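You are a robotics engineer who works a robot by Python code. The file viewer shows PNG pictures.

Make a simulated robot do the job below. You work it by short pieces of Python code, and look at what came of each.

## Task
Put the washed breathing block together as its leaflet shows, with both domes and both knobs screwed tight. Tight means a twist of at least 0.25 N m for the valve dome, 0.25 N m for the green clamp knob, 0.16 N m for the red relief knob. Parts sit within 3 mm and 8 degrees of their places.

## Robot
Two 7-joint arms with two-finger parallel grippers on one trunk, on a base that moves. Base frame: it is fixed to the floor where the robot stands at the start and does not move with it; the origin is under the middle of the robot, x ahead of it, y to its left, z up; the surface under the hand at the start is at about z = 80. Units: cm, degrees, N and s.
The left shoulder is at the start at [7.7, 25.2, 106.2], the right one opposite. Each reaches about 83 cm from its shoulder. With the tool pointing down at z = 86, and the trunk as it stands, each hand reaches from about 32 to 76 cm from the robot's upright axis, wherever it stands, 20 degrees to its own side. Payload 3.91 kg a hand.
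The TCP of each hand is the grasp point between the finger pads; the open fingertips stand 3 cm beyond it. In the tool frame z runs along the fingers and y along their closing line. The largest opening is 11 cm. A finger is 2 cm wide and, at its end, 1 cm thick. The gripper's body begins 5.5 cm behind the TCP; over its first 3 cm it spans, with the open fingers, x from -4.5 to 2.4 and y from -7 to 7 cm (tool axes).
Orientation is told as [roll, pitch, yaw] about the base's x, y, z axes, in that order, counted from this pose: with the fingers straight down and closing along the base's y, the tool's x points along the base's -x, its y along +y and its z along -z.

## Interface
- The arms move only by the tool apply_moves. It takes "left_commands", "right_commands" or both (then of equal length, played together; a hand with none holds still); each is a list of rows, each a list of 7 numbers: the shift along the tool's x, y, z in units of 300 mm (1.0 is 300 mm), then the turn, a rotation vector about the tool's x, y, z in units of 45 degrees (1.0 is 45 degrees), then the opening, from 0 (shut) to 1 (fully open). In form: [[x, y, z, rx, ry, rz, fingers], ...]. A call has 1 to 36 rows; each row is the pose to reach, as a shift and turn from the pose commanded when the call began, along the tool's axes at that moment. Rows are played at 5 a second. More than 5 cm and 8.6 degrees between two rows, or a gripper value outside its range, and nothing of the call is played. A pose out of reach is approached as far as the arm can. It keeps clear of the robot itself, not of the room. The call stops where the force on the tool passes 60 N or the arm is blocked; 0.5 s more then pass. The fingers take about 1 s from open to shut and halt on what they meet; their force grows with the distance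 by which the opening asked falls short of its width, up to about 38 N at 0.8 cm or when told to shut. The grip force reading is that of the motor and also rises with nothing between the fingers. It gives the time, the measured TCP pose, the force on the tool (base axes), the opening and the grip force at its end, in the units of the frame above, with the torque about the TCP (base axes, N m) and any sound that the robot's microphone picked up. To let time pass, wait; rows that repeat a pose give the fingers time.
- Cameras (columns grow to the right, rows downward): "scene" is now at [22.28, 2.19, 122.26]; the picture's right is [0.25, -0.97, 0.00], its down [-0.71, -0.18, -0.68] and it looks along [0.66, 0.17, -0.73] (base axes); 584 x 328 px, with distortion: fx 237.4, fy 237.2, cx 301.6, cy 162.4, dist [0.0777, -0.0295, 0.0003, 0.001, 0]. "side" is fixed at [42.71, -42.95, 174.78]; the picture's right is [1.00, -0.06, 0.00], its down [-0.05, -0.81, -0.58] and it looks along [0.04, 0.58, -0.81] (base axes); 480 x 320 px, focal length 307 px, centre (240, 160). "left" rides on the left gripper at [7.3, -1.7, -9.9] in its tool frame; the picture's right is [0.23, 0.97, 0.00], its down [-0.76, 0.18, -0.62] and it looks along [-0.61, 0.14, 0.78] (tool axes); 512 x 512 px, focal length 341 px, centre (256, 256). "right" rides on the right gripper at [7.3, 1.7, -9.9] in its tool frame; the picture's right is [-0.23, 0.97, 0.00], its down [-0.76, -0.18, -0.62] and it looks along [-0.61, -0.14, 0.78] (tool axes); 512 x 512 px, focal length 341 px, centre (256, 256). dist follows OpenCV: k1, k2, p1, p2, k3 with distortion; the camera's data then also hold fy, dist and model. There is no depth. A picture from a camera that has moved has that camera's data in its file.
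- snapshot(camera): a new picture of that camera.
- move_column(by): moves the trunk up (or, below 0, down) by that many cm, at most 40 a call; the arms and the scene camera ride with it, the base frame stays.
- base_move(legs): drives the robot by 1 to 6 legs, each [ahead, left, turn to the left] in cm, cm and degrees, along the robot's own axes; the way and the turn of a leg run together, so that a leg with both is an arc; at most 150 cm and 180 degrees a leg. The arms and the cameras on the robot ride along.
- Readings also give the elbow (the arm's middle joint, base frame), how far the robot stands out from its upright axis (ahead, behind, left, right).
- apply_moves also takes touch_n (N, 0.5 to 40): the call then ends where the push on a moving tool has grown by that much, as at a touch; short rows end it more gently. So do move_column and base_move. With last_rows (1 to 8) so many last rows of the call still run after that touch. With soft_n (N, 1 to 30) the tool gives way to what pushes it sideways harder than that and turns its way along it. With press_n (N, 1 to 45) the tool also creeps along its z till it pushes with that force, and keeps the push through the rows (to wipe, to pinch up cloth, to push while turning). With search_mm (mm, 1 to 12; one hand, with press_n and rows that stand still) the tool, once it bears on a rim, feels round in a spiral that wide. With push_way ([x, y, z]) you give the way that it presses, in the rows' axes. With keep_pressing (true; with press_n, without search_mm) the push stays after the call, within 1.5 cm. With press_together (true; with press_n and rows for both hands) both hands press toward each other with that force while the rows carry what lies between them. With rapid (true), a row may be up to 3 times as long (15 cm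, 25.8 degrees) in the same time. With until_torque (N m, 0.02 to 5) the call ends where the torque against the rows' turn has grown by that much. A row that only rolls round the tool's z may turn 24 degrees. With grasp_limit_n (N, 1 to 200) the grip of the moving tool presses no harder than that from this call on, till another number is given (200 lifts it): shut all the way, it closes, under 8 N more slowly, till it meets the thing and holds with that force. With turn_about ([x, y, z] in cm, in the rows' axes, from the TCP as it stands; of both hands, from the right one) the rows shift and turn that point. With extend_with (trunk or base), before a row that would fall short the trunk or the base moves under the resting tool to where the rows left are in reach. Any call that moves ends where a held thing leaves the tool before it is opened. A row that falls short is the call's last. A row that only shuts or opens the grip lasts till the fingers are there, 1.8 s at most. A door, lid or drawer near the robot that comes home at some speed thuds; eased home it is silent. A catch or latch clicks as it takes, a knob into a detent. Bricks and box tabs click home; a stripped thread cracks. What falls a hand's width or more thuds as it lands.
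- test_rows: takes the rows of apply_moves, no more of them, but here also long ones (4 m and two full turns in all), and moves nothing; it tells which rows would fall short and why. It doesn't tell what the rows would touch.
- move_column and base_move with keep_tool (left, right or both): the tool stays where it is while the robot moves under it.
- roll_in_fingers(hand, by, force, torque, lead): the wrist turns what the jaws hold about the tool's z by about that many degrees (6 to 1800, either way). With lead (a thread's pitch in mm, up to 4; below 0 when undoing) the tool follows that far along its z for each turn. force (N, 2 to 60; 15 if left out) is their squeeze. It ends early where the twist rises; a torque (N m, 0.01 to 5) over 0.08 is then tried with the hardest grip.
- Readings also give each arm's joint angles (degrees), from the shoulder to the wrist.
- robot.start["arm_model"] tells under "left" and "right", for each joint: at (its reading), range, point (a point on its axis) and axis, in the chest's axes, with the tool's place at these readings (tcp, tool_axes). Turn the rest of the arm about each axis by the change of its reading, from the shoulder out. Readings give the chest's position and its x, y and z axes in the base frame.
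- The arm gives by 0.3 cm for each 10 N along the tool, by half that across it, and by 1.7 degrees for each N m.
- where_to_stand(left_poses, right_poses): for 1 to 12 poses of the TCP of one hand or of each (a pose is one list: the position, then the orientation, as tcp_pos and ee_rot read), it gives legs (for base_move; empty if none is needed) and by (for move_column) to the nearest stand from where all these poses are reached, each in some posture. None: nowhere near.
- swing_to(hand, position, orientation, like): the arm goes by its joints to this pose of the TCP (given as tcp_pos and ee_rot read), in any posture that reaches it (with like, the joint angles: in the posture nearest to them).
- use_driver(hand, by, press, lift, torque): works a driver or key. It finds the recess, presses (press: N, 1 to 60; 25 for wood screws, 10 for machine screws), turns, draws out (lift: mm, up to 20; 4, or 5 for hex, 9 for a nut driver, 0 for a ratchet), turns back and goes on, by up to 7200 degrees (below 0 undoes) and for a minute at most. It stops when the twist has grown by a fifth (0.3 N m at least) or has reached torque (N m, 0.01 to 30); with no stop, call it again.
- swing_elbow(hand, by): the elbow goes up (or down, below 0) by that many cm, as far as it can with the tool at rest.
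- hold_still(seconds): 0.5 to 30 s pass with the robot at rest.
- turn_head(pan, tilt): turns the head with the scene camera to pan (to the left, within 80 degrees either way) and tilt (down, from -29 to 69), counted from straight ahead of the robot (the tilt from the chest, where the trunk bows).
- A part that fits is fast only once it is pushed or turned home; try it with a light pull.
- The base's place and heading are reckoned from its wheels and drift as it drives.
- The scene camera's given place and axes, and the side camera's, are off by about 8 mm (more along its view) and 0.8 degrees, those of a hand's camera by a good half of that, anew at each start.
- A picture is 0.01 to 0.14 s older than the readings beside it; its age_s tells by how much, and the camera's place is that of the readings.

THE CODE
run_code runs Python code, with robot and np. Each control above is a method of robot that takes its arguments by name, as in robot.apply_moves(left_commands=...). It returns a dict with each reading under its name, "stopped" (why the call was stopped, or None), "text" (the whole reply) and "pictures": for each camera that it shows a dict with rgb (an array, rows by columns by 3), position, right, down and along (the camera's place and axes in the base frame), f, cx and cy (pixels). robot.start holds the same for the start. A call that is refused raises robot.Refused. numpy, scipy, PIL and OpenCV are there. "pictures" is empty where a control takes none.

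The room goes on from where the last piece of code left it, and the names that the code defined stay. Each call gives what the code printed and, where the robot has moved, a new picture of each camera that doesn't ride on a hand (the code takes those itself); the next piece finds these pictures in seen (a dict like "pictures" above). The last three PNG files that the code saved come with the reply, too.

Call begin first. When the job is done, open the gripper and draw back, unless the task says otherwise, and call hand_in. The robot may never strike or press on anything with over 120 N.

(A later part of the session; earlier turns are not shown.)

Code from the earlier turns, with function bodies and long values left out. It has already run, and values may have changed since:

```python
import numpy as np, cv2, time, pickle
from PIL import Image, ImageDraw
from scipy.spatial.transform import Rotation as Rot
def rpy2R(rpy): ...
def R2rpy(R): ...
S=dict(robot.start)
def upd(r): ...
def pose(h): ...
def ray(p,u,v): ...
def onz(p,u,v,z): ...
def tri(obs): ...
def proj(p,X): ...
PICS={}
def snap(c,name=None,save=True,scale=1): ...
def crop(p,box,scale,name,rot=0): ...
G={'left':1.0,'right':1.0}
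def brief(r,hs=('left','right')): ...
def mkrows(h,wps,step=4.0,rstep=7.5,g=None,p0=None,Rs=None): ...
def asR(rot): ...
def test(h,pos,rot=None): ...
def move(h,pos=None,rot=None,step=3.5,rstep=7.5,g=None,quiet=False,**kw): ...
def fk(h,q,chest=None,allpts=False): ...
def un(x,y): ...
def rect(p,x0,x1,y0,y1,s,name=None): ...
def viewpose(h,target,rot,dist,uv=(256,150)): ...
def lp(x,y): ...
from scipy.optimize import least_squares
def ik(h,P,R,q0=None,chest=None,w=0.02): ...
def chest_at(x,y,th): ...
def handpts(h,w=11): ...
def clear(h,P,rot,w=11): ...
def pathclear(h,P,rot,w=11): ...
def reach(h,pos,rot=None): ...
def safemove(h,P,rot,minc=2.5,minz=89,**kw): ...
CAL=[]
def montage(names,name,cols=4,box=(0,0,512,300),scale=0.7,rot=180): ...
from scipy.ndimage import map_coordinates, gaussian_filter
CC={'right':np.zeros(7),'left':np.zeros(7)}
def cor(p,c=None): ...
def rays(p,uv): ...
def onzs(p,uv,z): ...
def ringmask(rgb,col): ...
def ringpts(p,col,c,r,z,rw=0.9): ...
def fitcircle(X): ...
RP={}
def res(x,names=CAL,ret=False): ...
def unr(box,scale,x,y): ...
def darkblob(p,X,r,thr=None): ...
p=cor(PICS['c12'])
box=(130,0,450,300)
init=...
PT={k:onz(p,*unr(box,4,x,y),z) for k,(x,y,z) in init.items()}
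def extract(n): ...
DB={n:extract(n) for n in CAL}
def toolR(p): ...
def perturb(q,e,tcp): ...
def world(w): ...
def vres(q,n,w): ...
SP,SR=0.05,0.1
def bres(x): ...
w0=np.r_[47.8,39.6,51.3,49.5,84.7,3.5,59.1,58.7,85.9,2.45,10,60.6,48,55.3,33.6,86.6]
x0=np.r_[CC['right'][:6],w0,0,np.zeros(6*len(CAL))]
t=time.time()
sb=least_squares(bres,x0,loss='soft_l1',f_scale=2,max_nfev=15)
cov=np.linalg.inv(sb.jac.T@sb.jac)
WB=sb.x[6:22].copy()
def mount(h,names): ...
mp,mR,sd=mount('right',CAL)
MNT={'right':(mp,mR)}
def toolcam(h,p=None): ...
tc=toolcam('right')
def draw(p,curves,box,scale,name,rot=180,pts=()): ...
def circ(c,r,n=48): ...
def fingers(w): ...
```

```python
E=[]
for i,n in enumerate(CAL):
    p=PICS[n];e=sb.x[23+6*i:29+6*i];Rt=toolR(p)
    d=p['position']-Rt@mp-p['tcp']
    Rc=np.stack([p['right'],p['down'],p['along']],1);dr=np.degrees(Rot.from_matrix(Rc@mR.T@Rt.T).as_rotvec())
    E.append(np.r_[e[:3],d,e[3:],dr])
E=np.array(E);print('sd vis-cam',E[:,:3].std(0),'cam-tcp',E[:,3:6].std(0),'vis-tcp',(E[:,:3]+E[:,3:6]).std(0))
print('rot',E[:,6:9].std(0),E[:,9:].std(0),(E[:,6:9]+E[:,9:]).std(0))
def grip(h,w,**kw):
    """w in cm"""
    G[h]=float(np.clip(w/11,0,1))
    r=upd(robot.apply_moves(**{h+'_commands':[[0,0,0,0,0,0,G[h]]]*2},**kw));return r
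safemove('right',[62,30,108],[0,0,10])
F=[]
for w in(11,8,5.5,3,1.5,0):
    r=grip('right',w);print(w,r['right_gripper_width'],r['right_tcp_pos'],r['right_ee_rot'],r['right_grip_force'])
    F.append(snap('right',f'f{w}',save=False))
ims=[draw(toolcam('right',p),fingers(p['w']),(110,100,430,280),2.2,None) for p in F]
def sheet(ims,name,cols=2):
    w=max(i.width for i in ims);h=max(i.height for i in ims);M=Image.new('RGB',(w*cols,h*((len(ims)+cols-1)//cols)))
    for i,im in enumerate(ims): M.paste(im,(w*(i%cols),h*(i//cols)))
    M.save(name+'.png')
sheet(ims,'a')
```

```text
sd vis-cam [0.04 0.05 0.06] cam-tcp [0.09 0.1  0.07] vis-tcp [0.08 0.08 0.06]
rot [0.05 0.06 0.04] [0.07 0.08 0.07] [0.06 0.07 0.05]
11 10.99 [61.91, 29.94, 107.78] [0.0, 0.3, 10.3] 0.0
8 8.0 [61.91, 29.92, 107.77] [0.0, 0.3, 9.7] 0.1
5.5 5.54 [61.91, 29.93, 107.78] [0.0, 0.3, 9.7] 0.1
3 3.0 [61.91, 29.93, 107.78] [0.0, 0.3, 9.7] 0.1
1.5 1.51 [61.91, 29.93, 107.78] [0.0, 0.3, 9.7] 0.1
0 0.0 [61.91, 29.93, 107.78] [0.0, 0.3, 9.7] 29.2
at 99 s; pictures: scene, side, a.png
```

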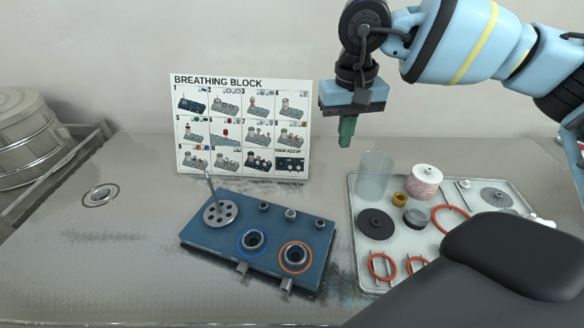

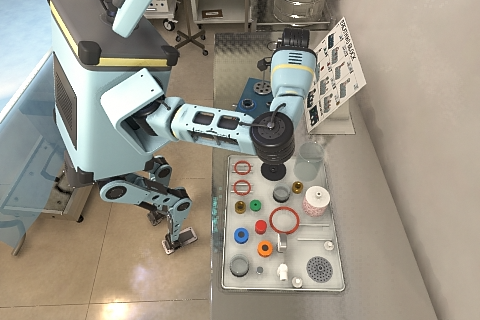

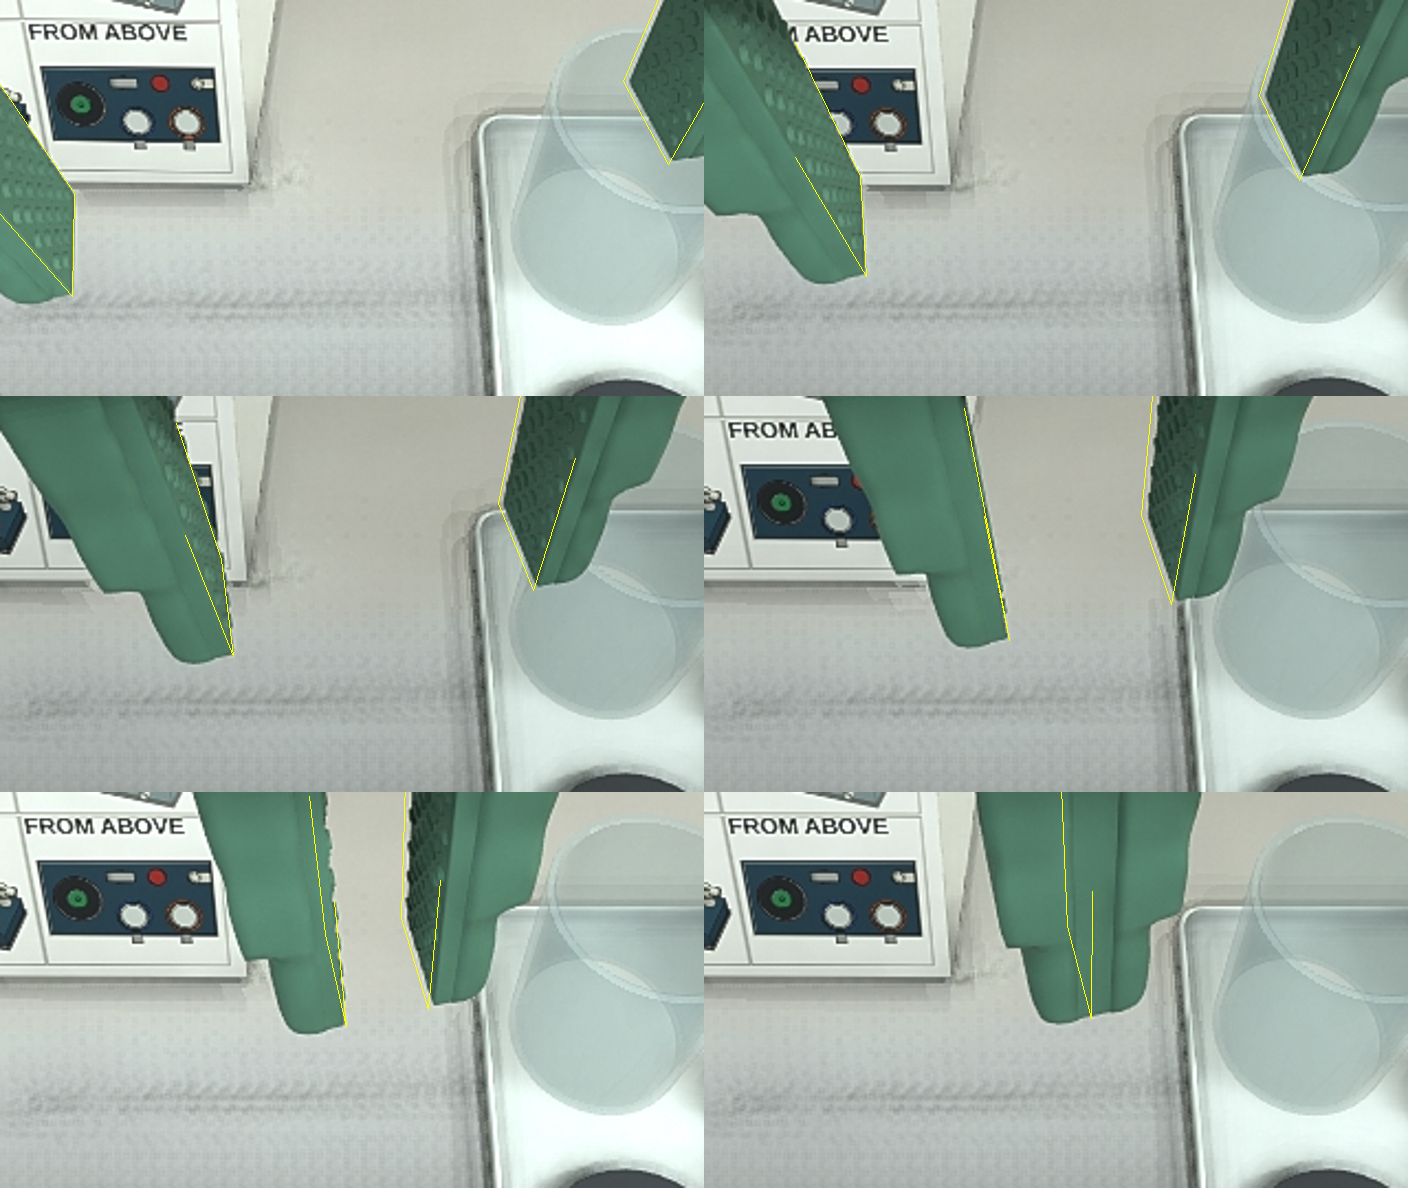

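```python
CMD={h:pose(h) for h in('left','right')}
def sync(h): CMD[h]=pose(h)
def blend(h,a=0.3):
    P,R=CMD[h];Pm,Rm=pose(h)
    if np.linalg.norm(P-Pm)>0.6: print('  (resync',h,np.round(Pm-P,2),')');CMD[h]=(Pm,Rm);return
    rv=Rot.from_matrix(R.T@Rm).as_rotvec()
    CMD[h]=(P+a*(Pm-P),R@Rot.from_rotvec(rv*(a if np.linalg.norm(rv)<0.03 else 1)).as_matrix())
def path(h,wps,step=3.5,rstep=7.5,g=None,quiet=False,settle=2,a=0.25,**kw):
    if g is not None: G[h]=g
    P0,Rr=CMD[h];W=[];Pl,Rl=P0,Rr
    for P,rot in wps:
        Pl=Pl if P is None else np.array(P,float);Rl=Rl if rot is None else asR(rot);W.append((Pl,Rl))
    rows=mkrows(h,W,step,rstep,p0=P0,Rs=Rr);rows+=[rows[-1]]*settle
    absr=[(P0+Rr@np.array(r[:3])*30,Rr@Rot.from_rotvec(np.radians(np.array(r[3:6])*45)).as_matrix()) for r in rows]
    while absr:
        ch,absr=absr[:36],absr[36:];P0,Rr=CMD[h]
        rows=[[float(x) for x in(*(Rr.T@(P-P0)/30),*(np.degrees(Rot.from_matrix(Rr.T@R).as_rotvec())/45),G[h])] for P,R in ch]
        r=upd(robot.apply_moves(**{h+'_commands':rows},**kw))
        if r['stopped'] or 'out of reach' in r['text']: sync(h);brief(r,(h,));return r
        CMD[h]=ch[-1]
    if 'press_n' in kw or 'soft_n' in kw: sync(h)
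    elif a: blend(h,a)
    if not quiet: brief(r,(h,))
    return r
def move(h,pos=None,rot=None,**kw): return path(h,[(pos,rot)],**kw)
def rel(h,d,**kw): return move(h,CMD[h][0]+np.array(d,float),None,**kw)
grip('right',11)
TRV=[]
for i,(P,rot) in enumerate([([56,24,103],[0,0,10]),([56,14,101],[0,0,0]),([64,14,104],[0,0,0]),([64,3,104],[0,0,-15]),([66,-8,102],[0,0,-20]),([56,-8,102],[0,0,-30]),([52,-4,100],[0,0,-30]),([58,4,104],[0,0,-50])]):
    if safemove('right',P,rot):
        snap('right',f't{i}',save=False);TRV.append(f't{i}');print(i,S['right_tcp_pos'],S['right_ee_rot'],S['right_joint angles'])
montage(TRV,'m',cols=3,scale=0.95)
```

```text
0 [55.95, 24.18, 103.2] [0.0, -0.1, 10.4] [122.7, 74.1, -90.5, 126.7, -83.0, 95.2, -107.1]
1 [56.24, 14.06, 101.07] [0.3, -0.1, 0.2] [120.4, 92.9, -89.4, 129.5, -85.6, 95.5, -113.1]
2 [64.15, 14.09, 104.0] [0.2, 0.0, 0.2] [120.2, 83.9, -86.8, 111.3, -85.5, 98.9, -122.2]
3 [63.81, 3.07, 104.04] [0.1, 0.1, -14.9] [121.2, 97.5, -84.2, 108.0, -86.9, 102.3, -124.0]
4 [66.16, -8.13, 101.99] [-0.1, -0.3, -19.7] [116.7, 102.8, -83.5, 92.8, -90.3, 98.7, -139.9]
5 [56.12, -7.79, 102.31] [0.1, -0.3, -30.0] [116.0, 119.1, -81.4, 114.1, -86.8, 99.2, -124.5]
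6 [52.17, -3.93, 100.1] [0.0, 0.3, -30.0] [117.2, 123.0, -86.4, 126.0, -87.5, 96.0, -116.6]
7 [57.94, 4.0, 104.04] [0.1, -0.2, -49.9] [118.2, 104.4, -81.6, 121.5, -84.4, 101.4, -82.2]
at 111 s; pictures: scene, side, m.png
```

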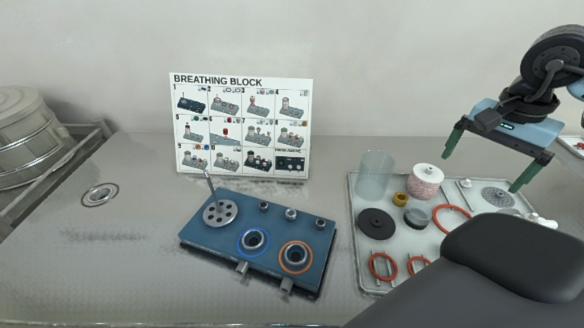

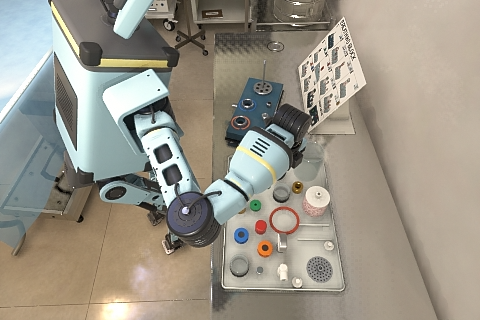

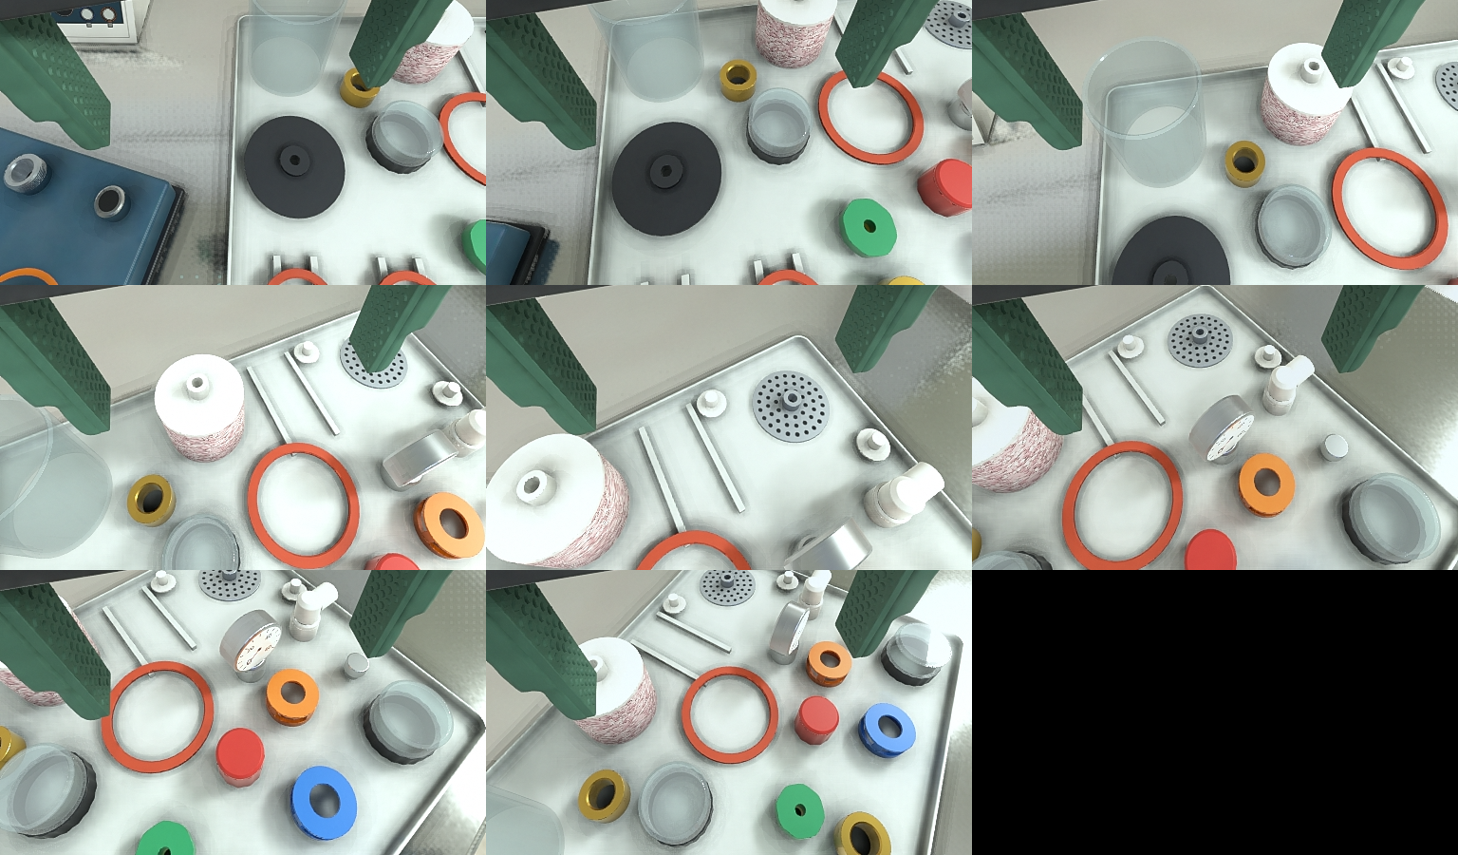

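```python
safemove('right',[58,14,102],[0,0,0])
for i,(P,rot) in enumerate([([52,10,96],[0,0,0]),([51,19,94],[0,0,0]),([51,22,95],[0,10,30]),([52,20,93],[0,0,75])]):
    if safemove('right',P,rot):
        snap('right',f'u{i}',save=False);print(i,S['right_tcp_pos'],S['right_ee_rot'],S['right_joint angles'])
montage([n for n in('u0','u1','u2','u3') if n in PICS],'m',cols=2,scale=1.4)
```

```text
0 [52.06, 9.95, 96.25] [0.2, 0.2, -0.1] [109.1, 104.3, -88.8, 137.4, -91.5, 86.6, -116.4]
1 [50.76, 18.87, 94.13] [0.1, -0.2, -0.1] [105.3, 87.0, -88.8, 140.0, -96.2, 85.6, -96.3]
2 [50.88, 21.93, 94.84] [-0.2, 10.0, 30.2] [105.9, 75.8, -88.4, 131.8, -87.0, 92.7, -123.7]
3 [51.93, 19.95, 92.99] [0.2, -0.2, 75.1] [104.6, 83.8, -91.5, 136.5, -97.9, 83.5, -171.6]
at 119 s; pictures: scene, side, m.png
```

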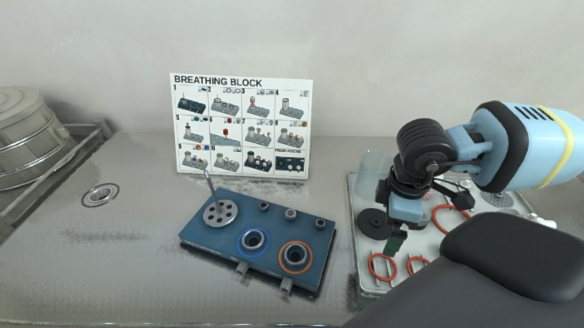

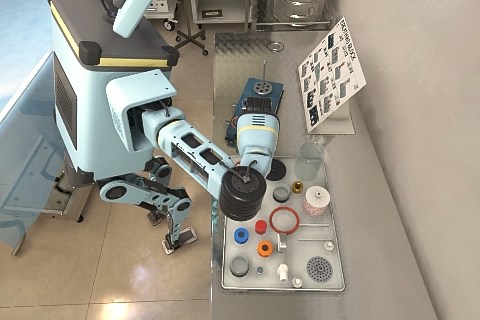

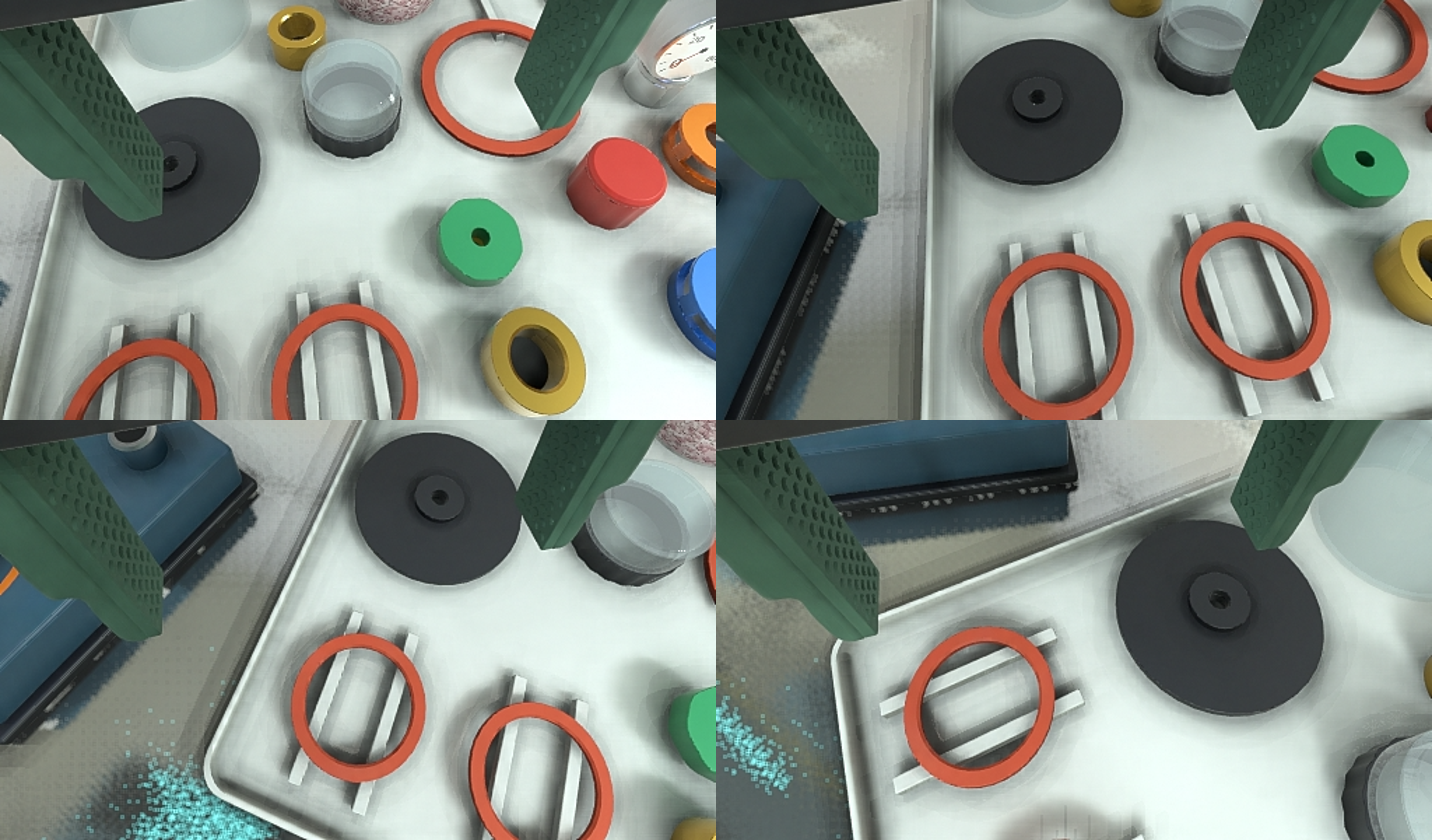

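```python
def fingermask(h,w):
    tc=toolcam(h);m=np.zeros((512,512),np.uint8)
    for s in(-1,1):
        for (z0,z1,t) in((-5.5,0.9,2.0),(0.5,3.05,1.1)):
            X=np.array([[x,s*(w/2+y),z] for x in(-1.05,1.05) for y in(-0.05,t) for z in(z0,z1)])
            cv2.fillConvexPoly(m,cv2.convexHull(np.round(proj(tc,X)).astype(np.int32)),1)
    X=np.array([[2.6,y,-5.5] for y in(-5,5)]);uv=proj(tc,X);k=(uv[1,1]-uv[0,1])/(uv[1,0]-uv[0,0])
    if h=='right': line=lambda u:330-51+ (512-u)*0.16 if False else 360-0.16*u
    else: line=lambda u:270+0.135*u
    for u in range(512): m[int(line(u))-3:,u]=1
    return cv2.dilate(m,np.ones((5,5),np.uint8))
def basis(t):
    n=np.array([t[0],t[1],1.]);n/=np.linalg.norm(n);e1=np.cross([0,1,0],n);e1/=np.linalg.norm(e1);return e1,np.cross(n,e1),n
def val(prm,k): return prm[k] if isinstance(k,str) else k
def cgeom(prm,cr):
    e1,e2,n=basis((prm.get('tx',0),prm.get('ty',0)))
    z=val(prm,cr[1]); z0=prm.get('z',0)
    c=np.array([prm['x'],prm['y'],z0])+n*z
    return c,val(prm,cr[0]),e1,e2,n
def findedges(q,prm,cr,win,img,mask,sg=0,nang=72):
    c,r,e1,e2,n=cgeom(prm,cr);side=cr[2]
    v=q['position']-c;v=v-n*(v@n);dv=np.linalg.norm(v);v/=dv;out=[]
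    for a in np.linspace(0,2*np.pi,nang,endpoint=False):
        d=e1*np.cos(a)+e2*np.sin(a);f=(d@v)*dv-r   # >0: outer wall faces the camera
        if side=='far' and f>-0.1*dv*0.5: continue
        if side=='near' and f<0.1*dv*0.5: continue
        t=-e1*np.sin(a)+e2*np.cos(a);uv=proj(q,[c+r*d,c+r*d+0.01*t,c+(r+0.01)*d]);tt=uv[1]-uv[0];nn=np.array([tt[1],-tt[0]]);nn/=np.linalg.norm(nn)
        if nn@(uv[2]-uv[0])<0: nn=-nn
        ss=np.arange(-win-1,win+1.01,0.25);U=uv[0]+ss[:,None]*nn
        if U.min()<1 or U[:,0].max()>img.shape[1]-2 or U[:,1].max()>img.shape[0]-2: continue
        if mask is not None and mask[np.round(U[:,1]).astype(int),np.round(U[:,0]).astype(int)].any(): continue
        prof=np.stack([map_coordinates(img[...,k],[U[:,1],U[:,0]],order=1) for k in range(img.shape[2])],1)
        gdf=prof[8:]-prof[:-8];s2=ss[4:-4]
        gm=np.linalg.norm(gdf,axis=1) if sg==0 else np.maximum(sg*gdf.sum(1),0)
        k=np.argmax(gm)
        if gm[k]<12 or k==0 or k==len(gm)-1: continue
        lo=k
        while lo>0 and gm[lo-1]>0.5*gm[k] and k-lo<8: lo-=1
        hi=k
        while hi<len(gm)-1 and gm[hi+1]>0.5*gm[k] and hi-k<8: hi+=1
        w=gm[lo:hi+1]-0.5*gm[k];out.append(uv[0]+nn*(s2[lo:hi+1]@w/w.sum()))
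    return np.array(out).reshape(-1,2)
def chan(p,kind):
    a=p['rgb'].astype(float);R,Gc,B=a[...,0],a[...,1],a[...,2]
    if kind=='rgb': return a
    if kind=='red': return (R-Gc)[...,None]
    if kind=='yel': return (R-B)[...,None]
    if kind=='blue': return (B-R)[...,None]
    if kind=='green': return (Gc-R)[...,None]
    if kind=='gray': return a.mean(2)[...,None]
def getq(n):
    p=PICS[n] if isinstance(n,str) else n
    return p.get('best') or cor(p)
def fit(names,prm,circles,free,kind='rgb',wins=(6,3,2),show=None,vs=0.05,usemask=True,qs=None,verbose=True,margin=14,prior=None,scale=None):
    """circles: (r,z,side[,sign[,kind]]); z is relative to prm['z'] along the axis"""
    prm=dict(prm);Q=qs or [getq(n) for n in names];PP=[PICS[n] for n in names]
    MK=[fingermask(p['cam'],p['w']) if usemask and p['cam'] in MNT else None for p in PP];off=np.zeros((len(Q),3));prm0=dict(prm)
    def sh(i,off): return dict(Q[i],position=Q[i]['position']+off[i])
    for win in wins:
        ED=[[findedges(sh(i,off),prm,cr,win,chan(PP[i],cr[4] if len(cr)>4 else kind),MK[i],cr[3] if len(cr)>3 else 0) for cr in circles] for i in range(len(Q))]
        def f(x):
            pr=dict(prm);pr.update(zip(free,x));o=x[len(free):].reshape(-1,3);out=[]
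            for i in range(len(Q)):
                q=sh(i,o)
                for cr,uv in zip(circles,ED[i]):
                    if len(uv)==0: continue
                    c,r,e1,e2,n=cgeom(pr,cr);d=rays(q,uv);t=((c-q['position'])@n)/(d@n);X=q['position']+d*t[:,None]
                    rad=X-c;rn=np.linalg.norm(rad,axis=1);Y=c+rad*(r/rn)[:,None];tg=np.cross(n,rad)
                    u0=proj(q,Y);tt=proj(q,Y+0.001*tg)-u0;nn=np.c_[tt[:,1],-tt[:,0]];nn/=np.linalg.norm(nn,axis=1)[:,None]
                    out.append(((uv-u0)*nn).sum(1)/0.5)
            out.append(o.ravel()/vs*2)
            out.append([(pr[k]-prm0[k])/(prior or {}).get(k,2.0)*2 for k in free])
            return np.concatenate(out)
        def loss(z):
            rho=np.empty((3,len(z)));m=len(z)-off.size-len(free)
            rho[0]=np.log1p(z);rho[1]=1/(1+z);rho[2]=-1/(1+z)**2
            rho[0,m:]=z[m:];rho[1,m:]=1;rho[2,m:]=0;return rho
        x0=np.r_[[prm[k] for k in free],off.ravel()]
        s=least_squares(f,x0,loss='soft_l1' if win>3 else loss,f_scale=1.0,max_nfev=30)
        prm.update(zip(free,map(float,s.x)));off=s.x[len(free):].reshape(-1,3)
    m=len(s.fun)-off.size-len(free)
    if verbose: print({k:round(v,3) for k,v in prm.items()},'n',[sum(map(len,e)) for e in ED],'medres px',round(float(np.median(np.abs(s.fun[:m])))*0.5,2) if m else None,'maxoff',round(float(np.abs(off).max()),2))
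    if show:
        ims=[]
        for i in range(len(Q)):
            q=dict(sh(i,off),rgb=PP[i]['rgb']);cs=[]
            for cr in circles:
                c,r,e1,e2,n=cgeom(prm,cr);a=np.linspace(0,2*np.pi,40,endpoint=False);cs.append(c+r*(np.outer(np.cos(a),e1)+np.outer(np.sin(a),e2)))
            uv=proj(q,np.concatenate(cs));ce=(uv.min(0)+uv.max(0))/2;hw=int((uv.max(0)-uv.min(0)).max()/2+margin)
            box=(int(ce[0])-hw,int(ce[1])-hw,int(ce[0])+hw,int(ce[1])+hw)
            ims.append(draw(q,cs,box,(scale or (700 if len(Q)<=2 else 460))/(2*hw),None))
        sheet(ims,show,min(3,len(ims)))
    return prm
RING=[('ro',0,'far',-1),('ro','t','near',-1),('ri',0,'near',1),('ri','t','far',1)]
p=getq('u1');print(onz(p,*unr((0,0,512,300),1.4,1058-716,338),81.3),onz(p,*unr((0,0,512,300),1.4,1257-716,298),81.3))
```

```text
[47.54 20.25 81.3 ] [47.01 11.63 81.3 ]
at 119 s; pictures: none, as the robot has not moved
```

```python
a=onz(p,*unr((0,0,512,300),1.4,1058-716,338),81.3);b=onz(p,*unr((0,0,512,300),1.4,1257-716,298),81.3)
r1=fit(['u1','u2','u3'],dict(x=a[0],y=a[1],z=81.3,ro=3.05,ri=2.4,t=-0.3),RING,['x','y','z','ro','ri','t'],kind='red',wins=(8,4,2),show='a')
r2=fit(['u0','u1','u2'],dict(x=b[0],y=b[1],z=81.3,ro=3.05,ri=2.4,t=-0.3),RING,['x','y','z','ro','ri','t'],kind='red',wins=(8,4,2))
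c=onz(getq('t5'),*unr((0,0,512,300),0.95,1122-972,507-285),80.9);print(c)
r3=fit(['t1','t2','t3','t5','t6','t7'],dict(x=c[0],y=c[1],z=80.9,ro=4.7,ri=3.9,t=-0.3,tx=-0.05,ty=0),RING,['x','y','z','ro','ri','t','tx','ty'],kind='red',wins=(8,4,2),show='b')
```

```text
{'x': 47.685, 'y': 20.206, 'z': 81.694, 'ro': 3.057, 'ri': 2.448, 't': -0.269} n [129, 144, 138] medres px 0.12 maxoff 0.1
{'x': 47.084, 'y': 11.8, 'z': 81.635, 'ro': 3.06, 'ri': 2.448, 't': -0.224} n [90, 140, 106] medres px 0.09 maxoff 0.1
[60.29 -0.95 80.9 ]
{'x': 60.524, 'y': -1.277, 'z': 81.062, 'ro': 4.988, 'ri': 4.133, 't': -0.239, 'tx': -0.068, 'ty': 0.033} n [114, 140, 132, 128, 128, 139] medres px 0.1 maxoff 0.08
at 119 s; pictures: a.png, b.png
```

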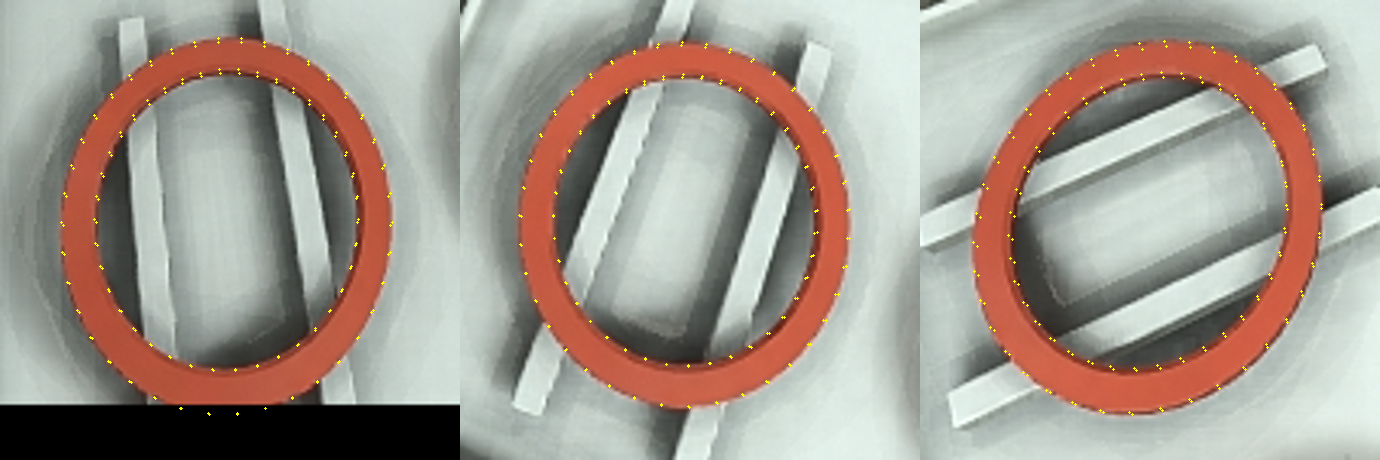

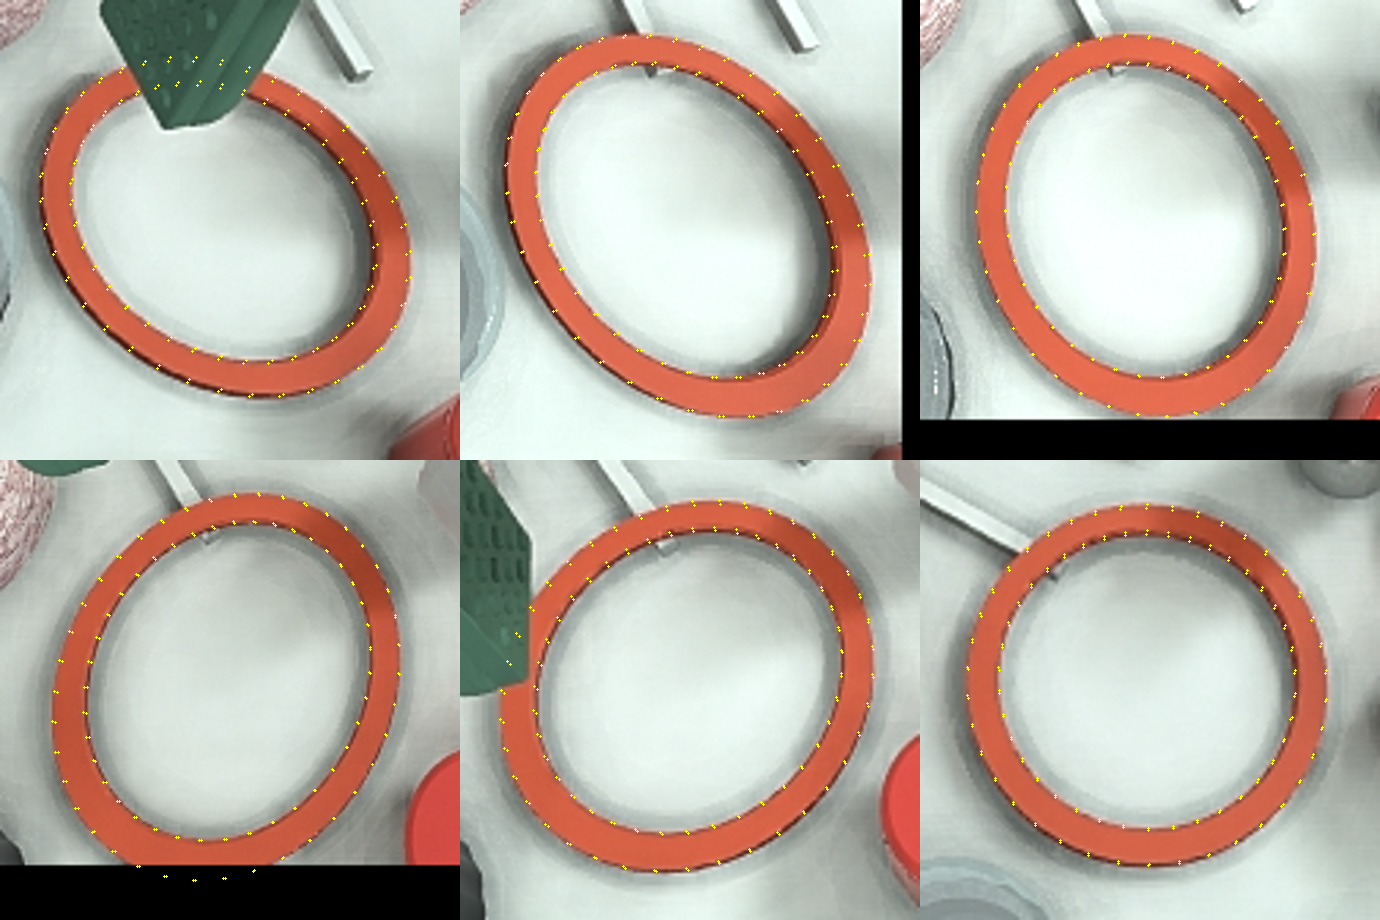

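```python
for i,n in enumerate(CAL):
    PICS[n]['best']=perturb(cor(PICS[n]),sb.x[23+6*i:29+6*i],PICS[n]['tcp'])
ZB=WB[4];PO=WB[0:2];PB=WB[2:4];PC=WB[6:8];PG=WB[11:13];PE=WB[13:15]
o=fit(['c0','c1','c2','c3','c5','c6'],dict(x=PO[0],y=PO[1],z=86.2,ri=1.9),[('ri',0,'all',1)],['x','y','z','ri'],kind='gray',wins=(4,2),vs=0.005,show='a',margin=35)
q=getq('c0');rr=onz(q,*unr((0,0,512,300),0.7,217,55),87);print(rr,(PG+PE)/2)
rl=fit(['c0','c3','c7','c8','c12','d1','d2','d5'],dict(x=(PG+PE)[0]/2+0.1,y=(PG+PE)[1]/2+0.2,z=87,ri=0.75,ro=1.25),[('ro',-0.15,'far',-1)],['x','y','z','ro'],kind='gray',wins=(5,3,2),vs=0.005,show='b',margin=15)
pc=fit(['c3','c12','d0','d1','d5','d8'],dict(x=PC[0],y=PC[1],z=WB[8],ro=4.0),[('ro',-0.15,'far',-1)],['ro'],kind='gray',wins=(5,3,2),vs=0.005,show='c',margin=15)
```

```text
{'x': 48.006, 'y': 39.706, 'z': 86.021, 'ri': 1.935} n [70, 72, 69, 66, 69, 67] medres px 0.14 maxoff 0.0
[57.78 41.35 87.  ] [57.75 41.03]
{'x': 57.809, 'y': 41.102, 'z': 86.942, 'ri': 0.75, 'ro': 1.323} n [37, 32, 36, 37, 37, 38, 39, 37] medres px 0.16 maxoff 0.0
{'x': np.float64(58.602), 'y': np.float64(58.459), 'z': np.float64(86.088), 'ro': 3.977} n [35, 37, 38, 38, 38, 38] medres px 0.23 maxoff 0.0
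at 119 s; pictures: a.png, b.png, c.png
```

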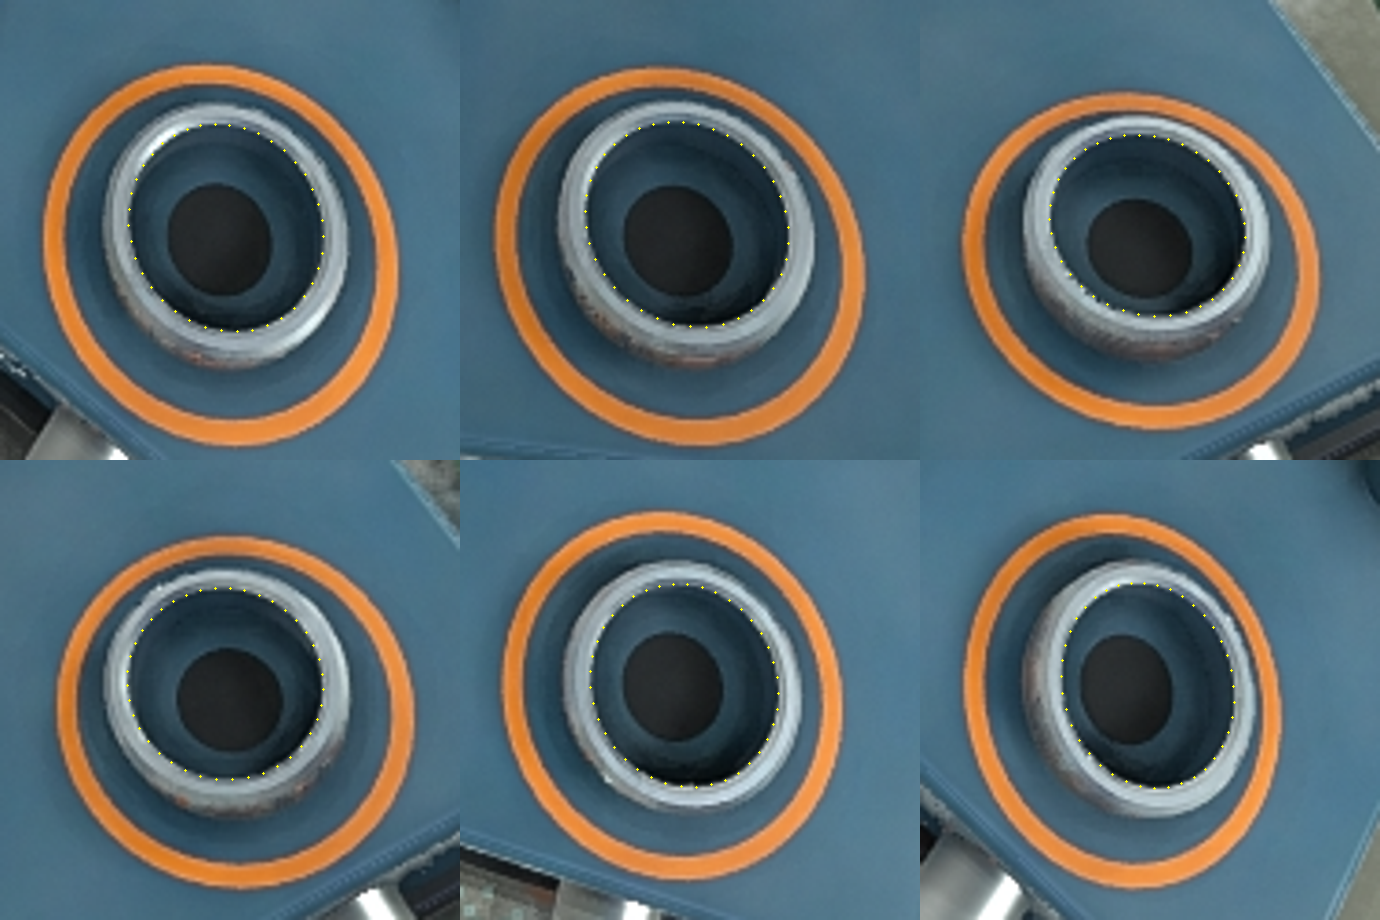

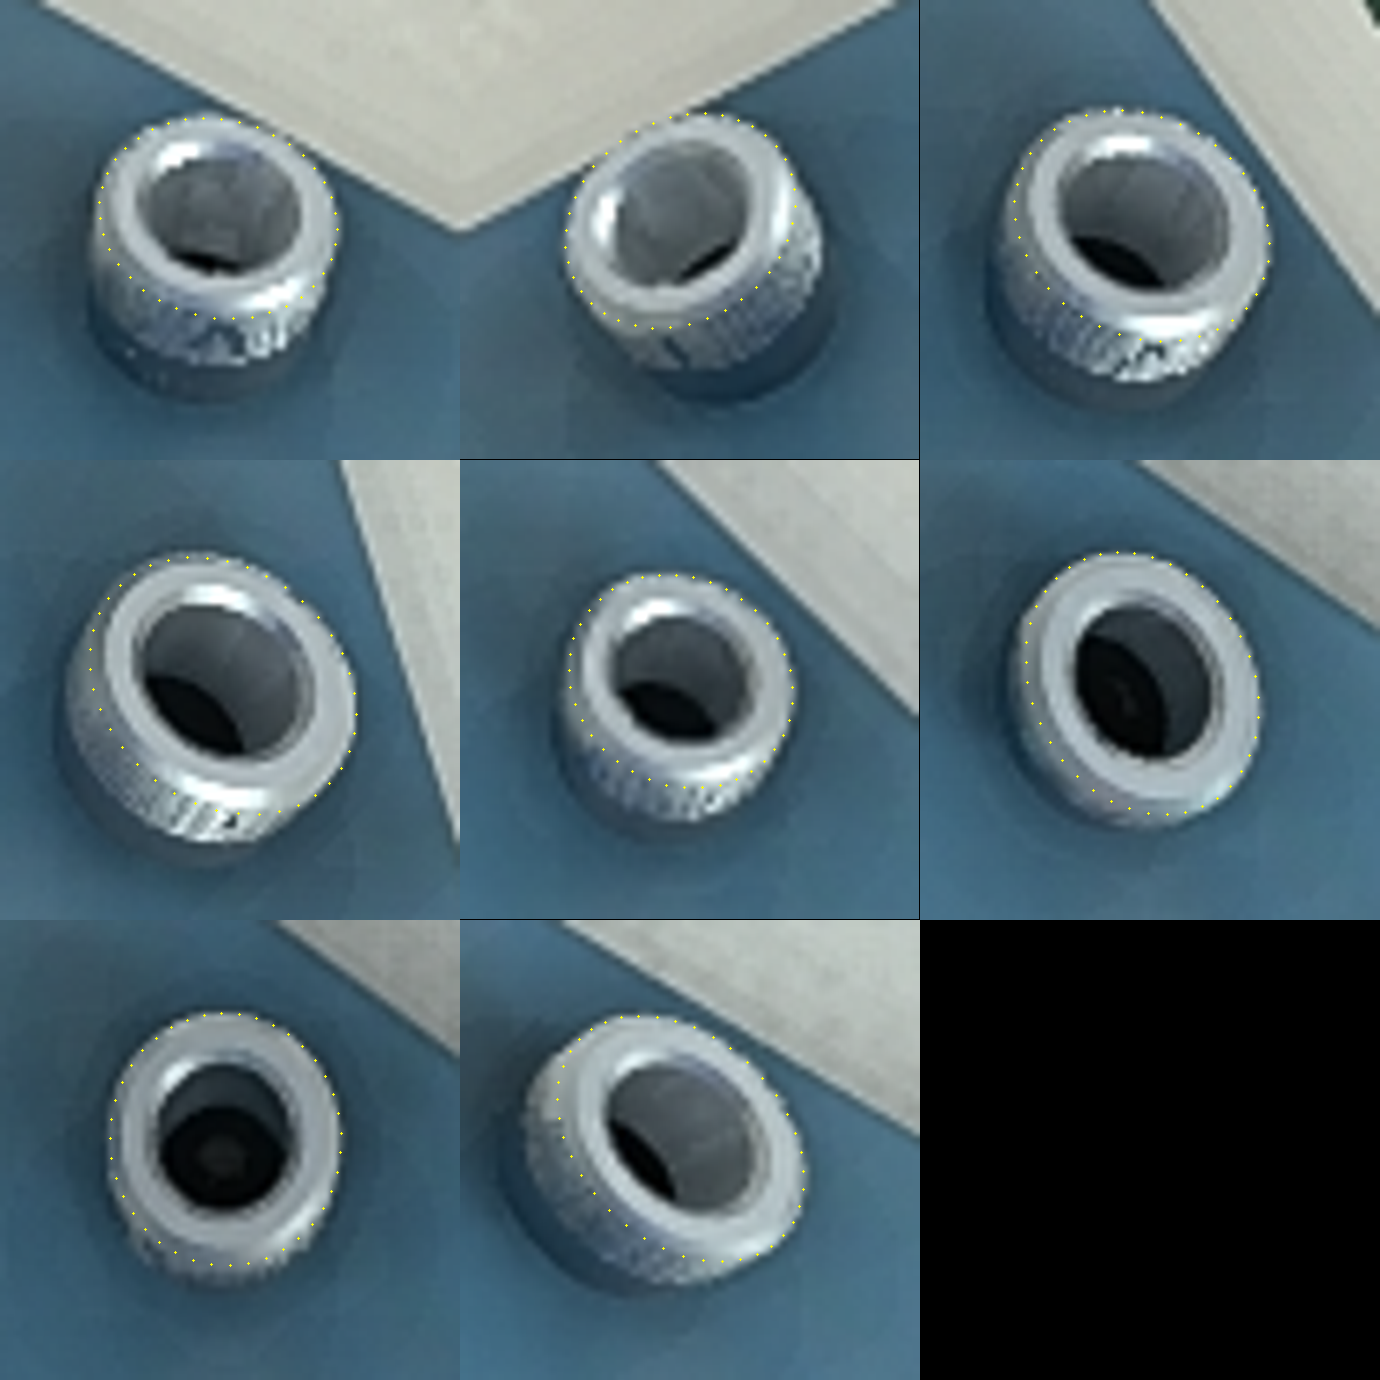

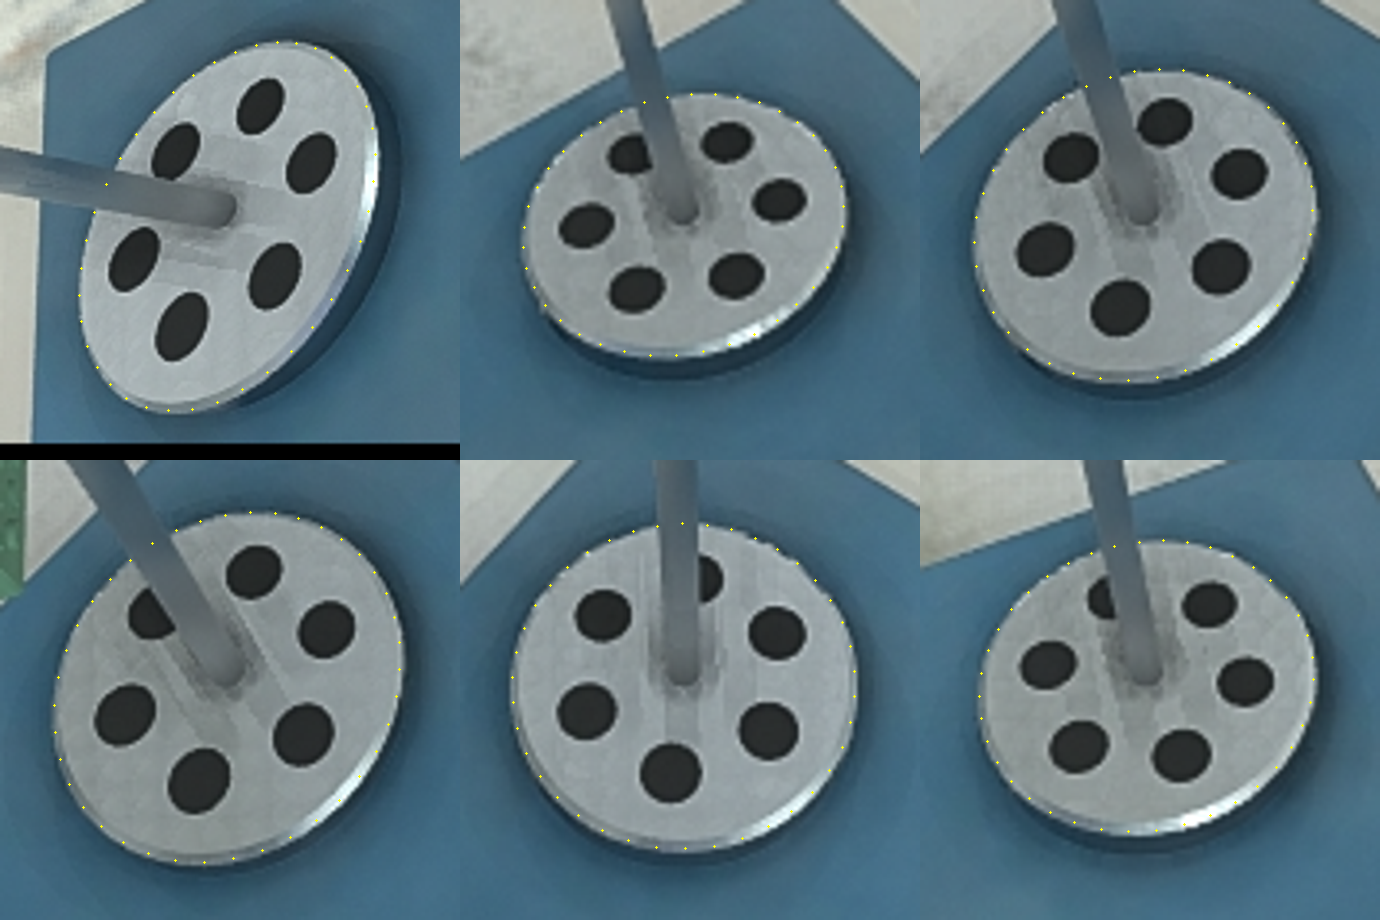

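```python
PR=np.array([57.78,41.07])
grip('right',0.3)
move('right',[53,14.5,90],[0,0,0],quiet=True)
move('right',[53,14.5,85],[0,0,0])
r=move('right',[53,14.5,82.8],step=0.1,touch_n=2.5,settle=0)
r=upd(robot.hold_still(seconds=0.5));brief(r,('right',))
sync('right')
move('right',[53,14.5,92],[0,0,0],quiet=True)
path('right',[([56,26,96],[0,0,10]),([54.5,43,96],[0,0,20]),([54.5,43,89.5],[0,0,20])])
r=move('right',[54.5,43,87],step=0.1,touch_n=2.5,settle=0)
r=upd(robot.hold_still(seconds=0.5));brief(r,('right',))
sync('right')
move('right',[54,42,98],[0,0,20],quiet=True)
```

```text
t=123.7 stopped=None
 right: pos=[53.07, 14.47, 85.05] rot=[-0.1, 0.1, -0.1] F=[0.4, -0.4, 0.2] T=[0.04, -0.03, 0.01] w=0.31 gf=0.1 q=[91.3, 90.2, -93.6, 131.2, -107.9, 70.6, -105.4]
 left_mean force: [-0.25, -0.08, -0.21]
 right_mean force: [0.17, 0.41, -0.72]
 right joints allow a turn about the tool's z of: [270.0, -60.0]
t=126.2 stopped=stopped in row 10 (right hand): the force on the tool changed by as much as was asked; the commanded pose now lies on the row's line, as far along as the tool got
 right: pos=[52.95, 14.53, 84.24] rot=[-0.1, 0.1, -0.1] F=[-0.1, -0.1, 0.5] T=[-0.02, 0.0, 0.01] w=0.31 gf=0.1 q=[90.5, 89.5, -94.0, 130.7, -108.9, 69.7, -104.9]
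 right joints allow a turn about the tool's z of: [270.0, -60.0]
 stopped in row 10 (right hand): the force on the tool changed by as much as was asked; the commanded pose now lies on the row's line, as far along as the tool got
t=126.7 stopped=None
 right: pos=[52.95, 14.53, 84.24] rot=[-0.1, 0.1, -0.1] F=[-0.6, -1.5, -0.6] T=[-0.01, 0.01, 0.0] w=0.31 gf=0.0 q=[90.5, 89.5, -94.0, 130.7, -108.9, 69.7, -104.9]
 left_mean force: [-0.29, -0.15, -0.3]
 right_mean force: [-0.31, 0.06, -0.24]
t=131.3 stopped=None
 right: pos=[54.28, 42.87, 89.77] rot=[0.0, -0.3, 20.2] F=[-0.9, -0.8, 0.6] T=[0.01, -0.01, -0.04] w=0.31 gf=0.1 q=[100.1, 39.9, -85.7, 109.1, -102.0, 89.0, -100.9]
 left_mean force: [-0.15, -0.1, 0.0]
 right_mean force: [-0.17, -0.18, 0.08]
 right joints allow a turn about the tool's z of: [280.0, -70.0]
t=135.9 stopped=stopped in row 20 (right hand): the force on the tool changed by as much as was asked; the commanded pose now lies on the row's line, as far along as the tool got
 right: pos=[54.44, 43.05, 87.78] rot=[0.0, -0.2, 20.3] F=[0.0, -0.3, 0.4] T=[0.01, 0.03, -0.02] w=0.31 gf=0.1 q=[98.3, 39.4, -86.7, 107.8, -103.9, 87.3, -101.5]
 right joints allow a turn about the tool's z of: [280.0, -70.0]
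 stopped in row 20 (right hand): the force on the tool changed by as much as was asked; the commanded pose now lies on the row's line, as far along as the tool got
t=136.4 stopped=None
 right: pos=[54.44, 43.05, 87.78] rot=[0.0, -0.2, 20.3] F=[0.0, 0.4, 0.1] T=[-0.01, 0.04, -0.05] w=0.31 gf=0.1 q=[98.3, 39.4, -86.7, 107.8, -103.9, 87.3, -101.5]
 left_mean force: [0.54, 0.21, -0.23]
 right_mean force: [0.09, -0.33, 0.43]
at 137 s; pictures: scene, side
```

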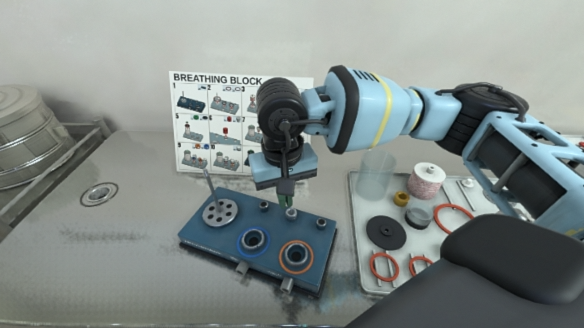

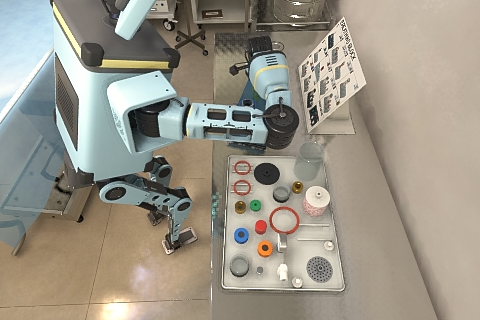

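```python
grip('right',11)
path('right',[([56,28,100],[0,0,10]),([53,17,96],[0,0,0])],quiet=True)
p=snap('right','l0',save=False);crop(p,(0,0,512,300),2.5,'a',rot=180)
c=onz(getq('u1'),*unr((0,0,512,300),1.4,1037-716,110),81);print(c)
LID=[('ro',0,'far',1),('ro','t','near',1)]
l_old=fit(['t0','t1','u0','u1','u2','u3'],dict(x=c[0],y=c[1],z=81,ro=4.7,t=-0.3),LID,['x','y','z','ro','t'],kind='gray',wins=(8,4,2),show='b')
```

```text
[58.82 19.01 81.  ]
{'x': 59.225, 'y': 18.928, 'z': 81.059, 'ro': 4.804, 't': -0.391} n [68, 68, 54, 68, 58, 56] medres px 0.11 maxoff 0.13
at 141 s; pictures: scene, side, a.png, b.png
```

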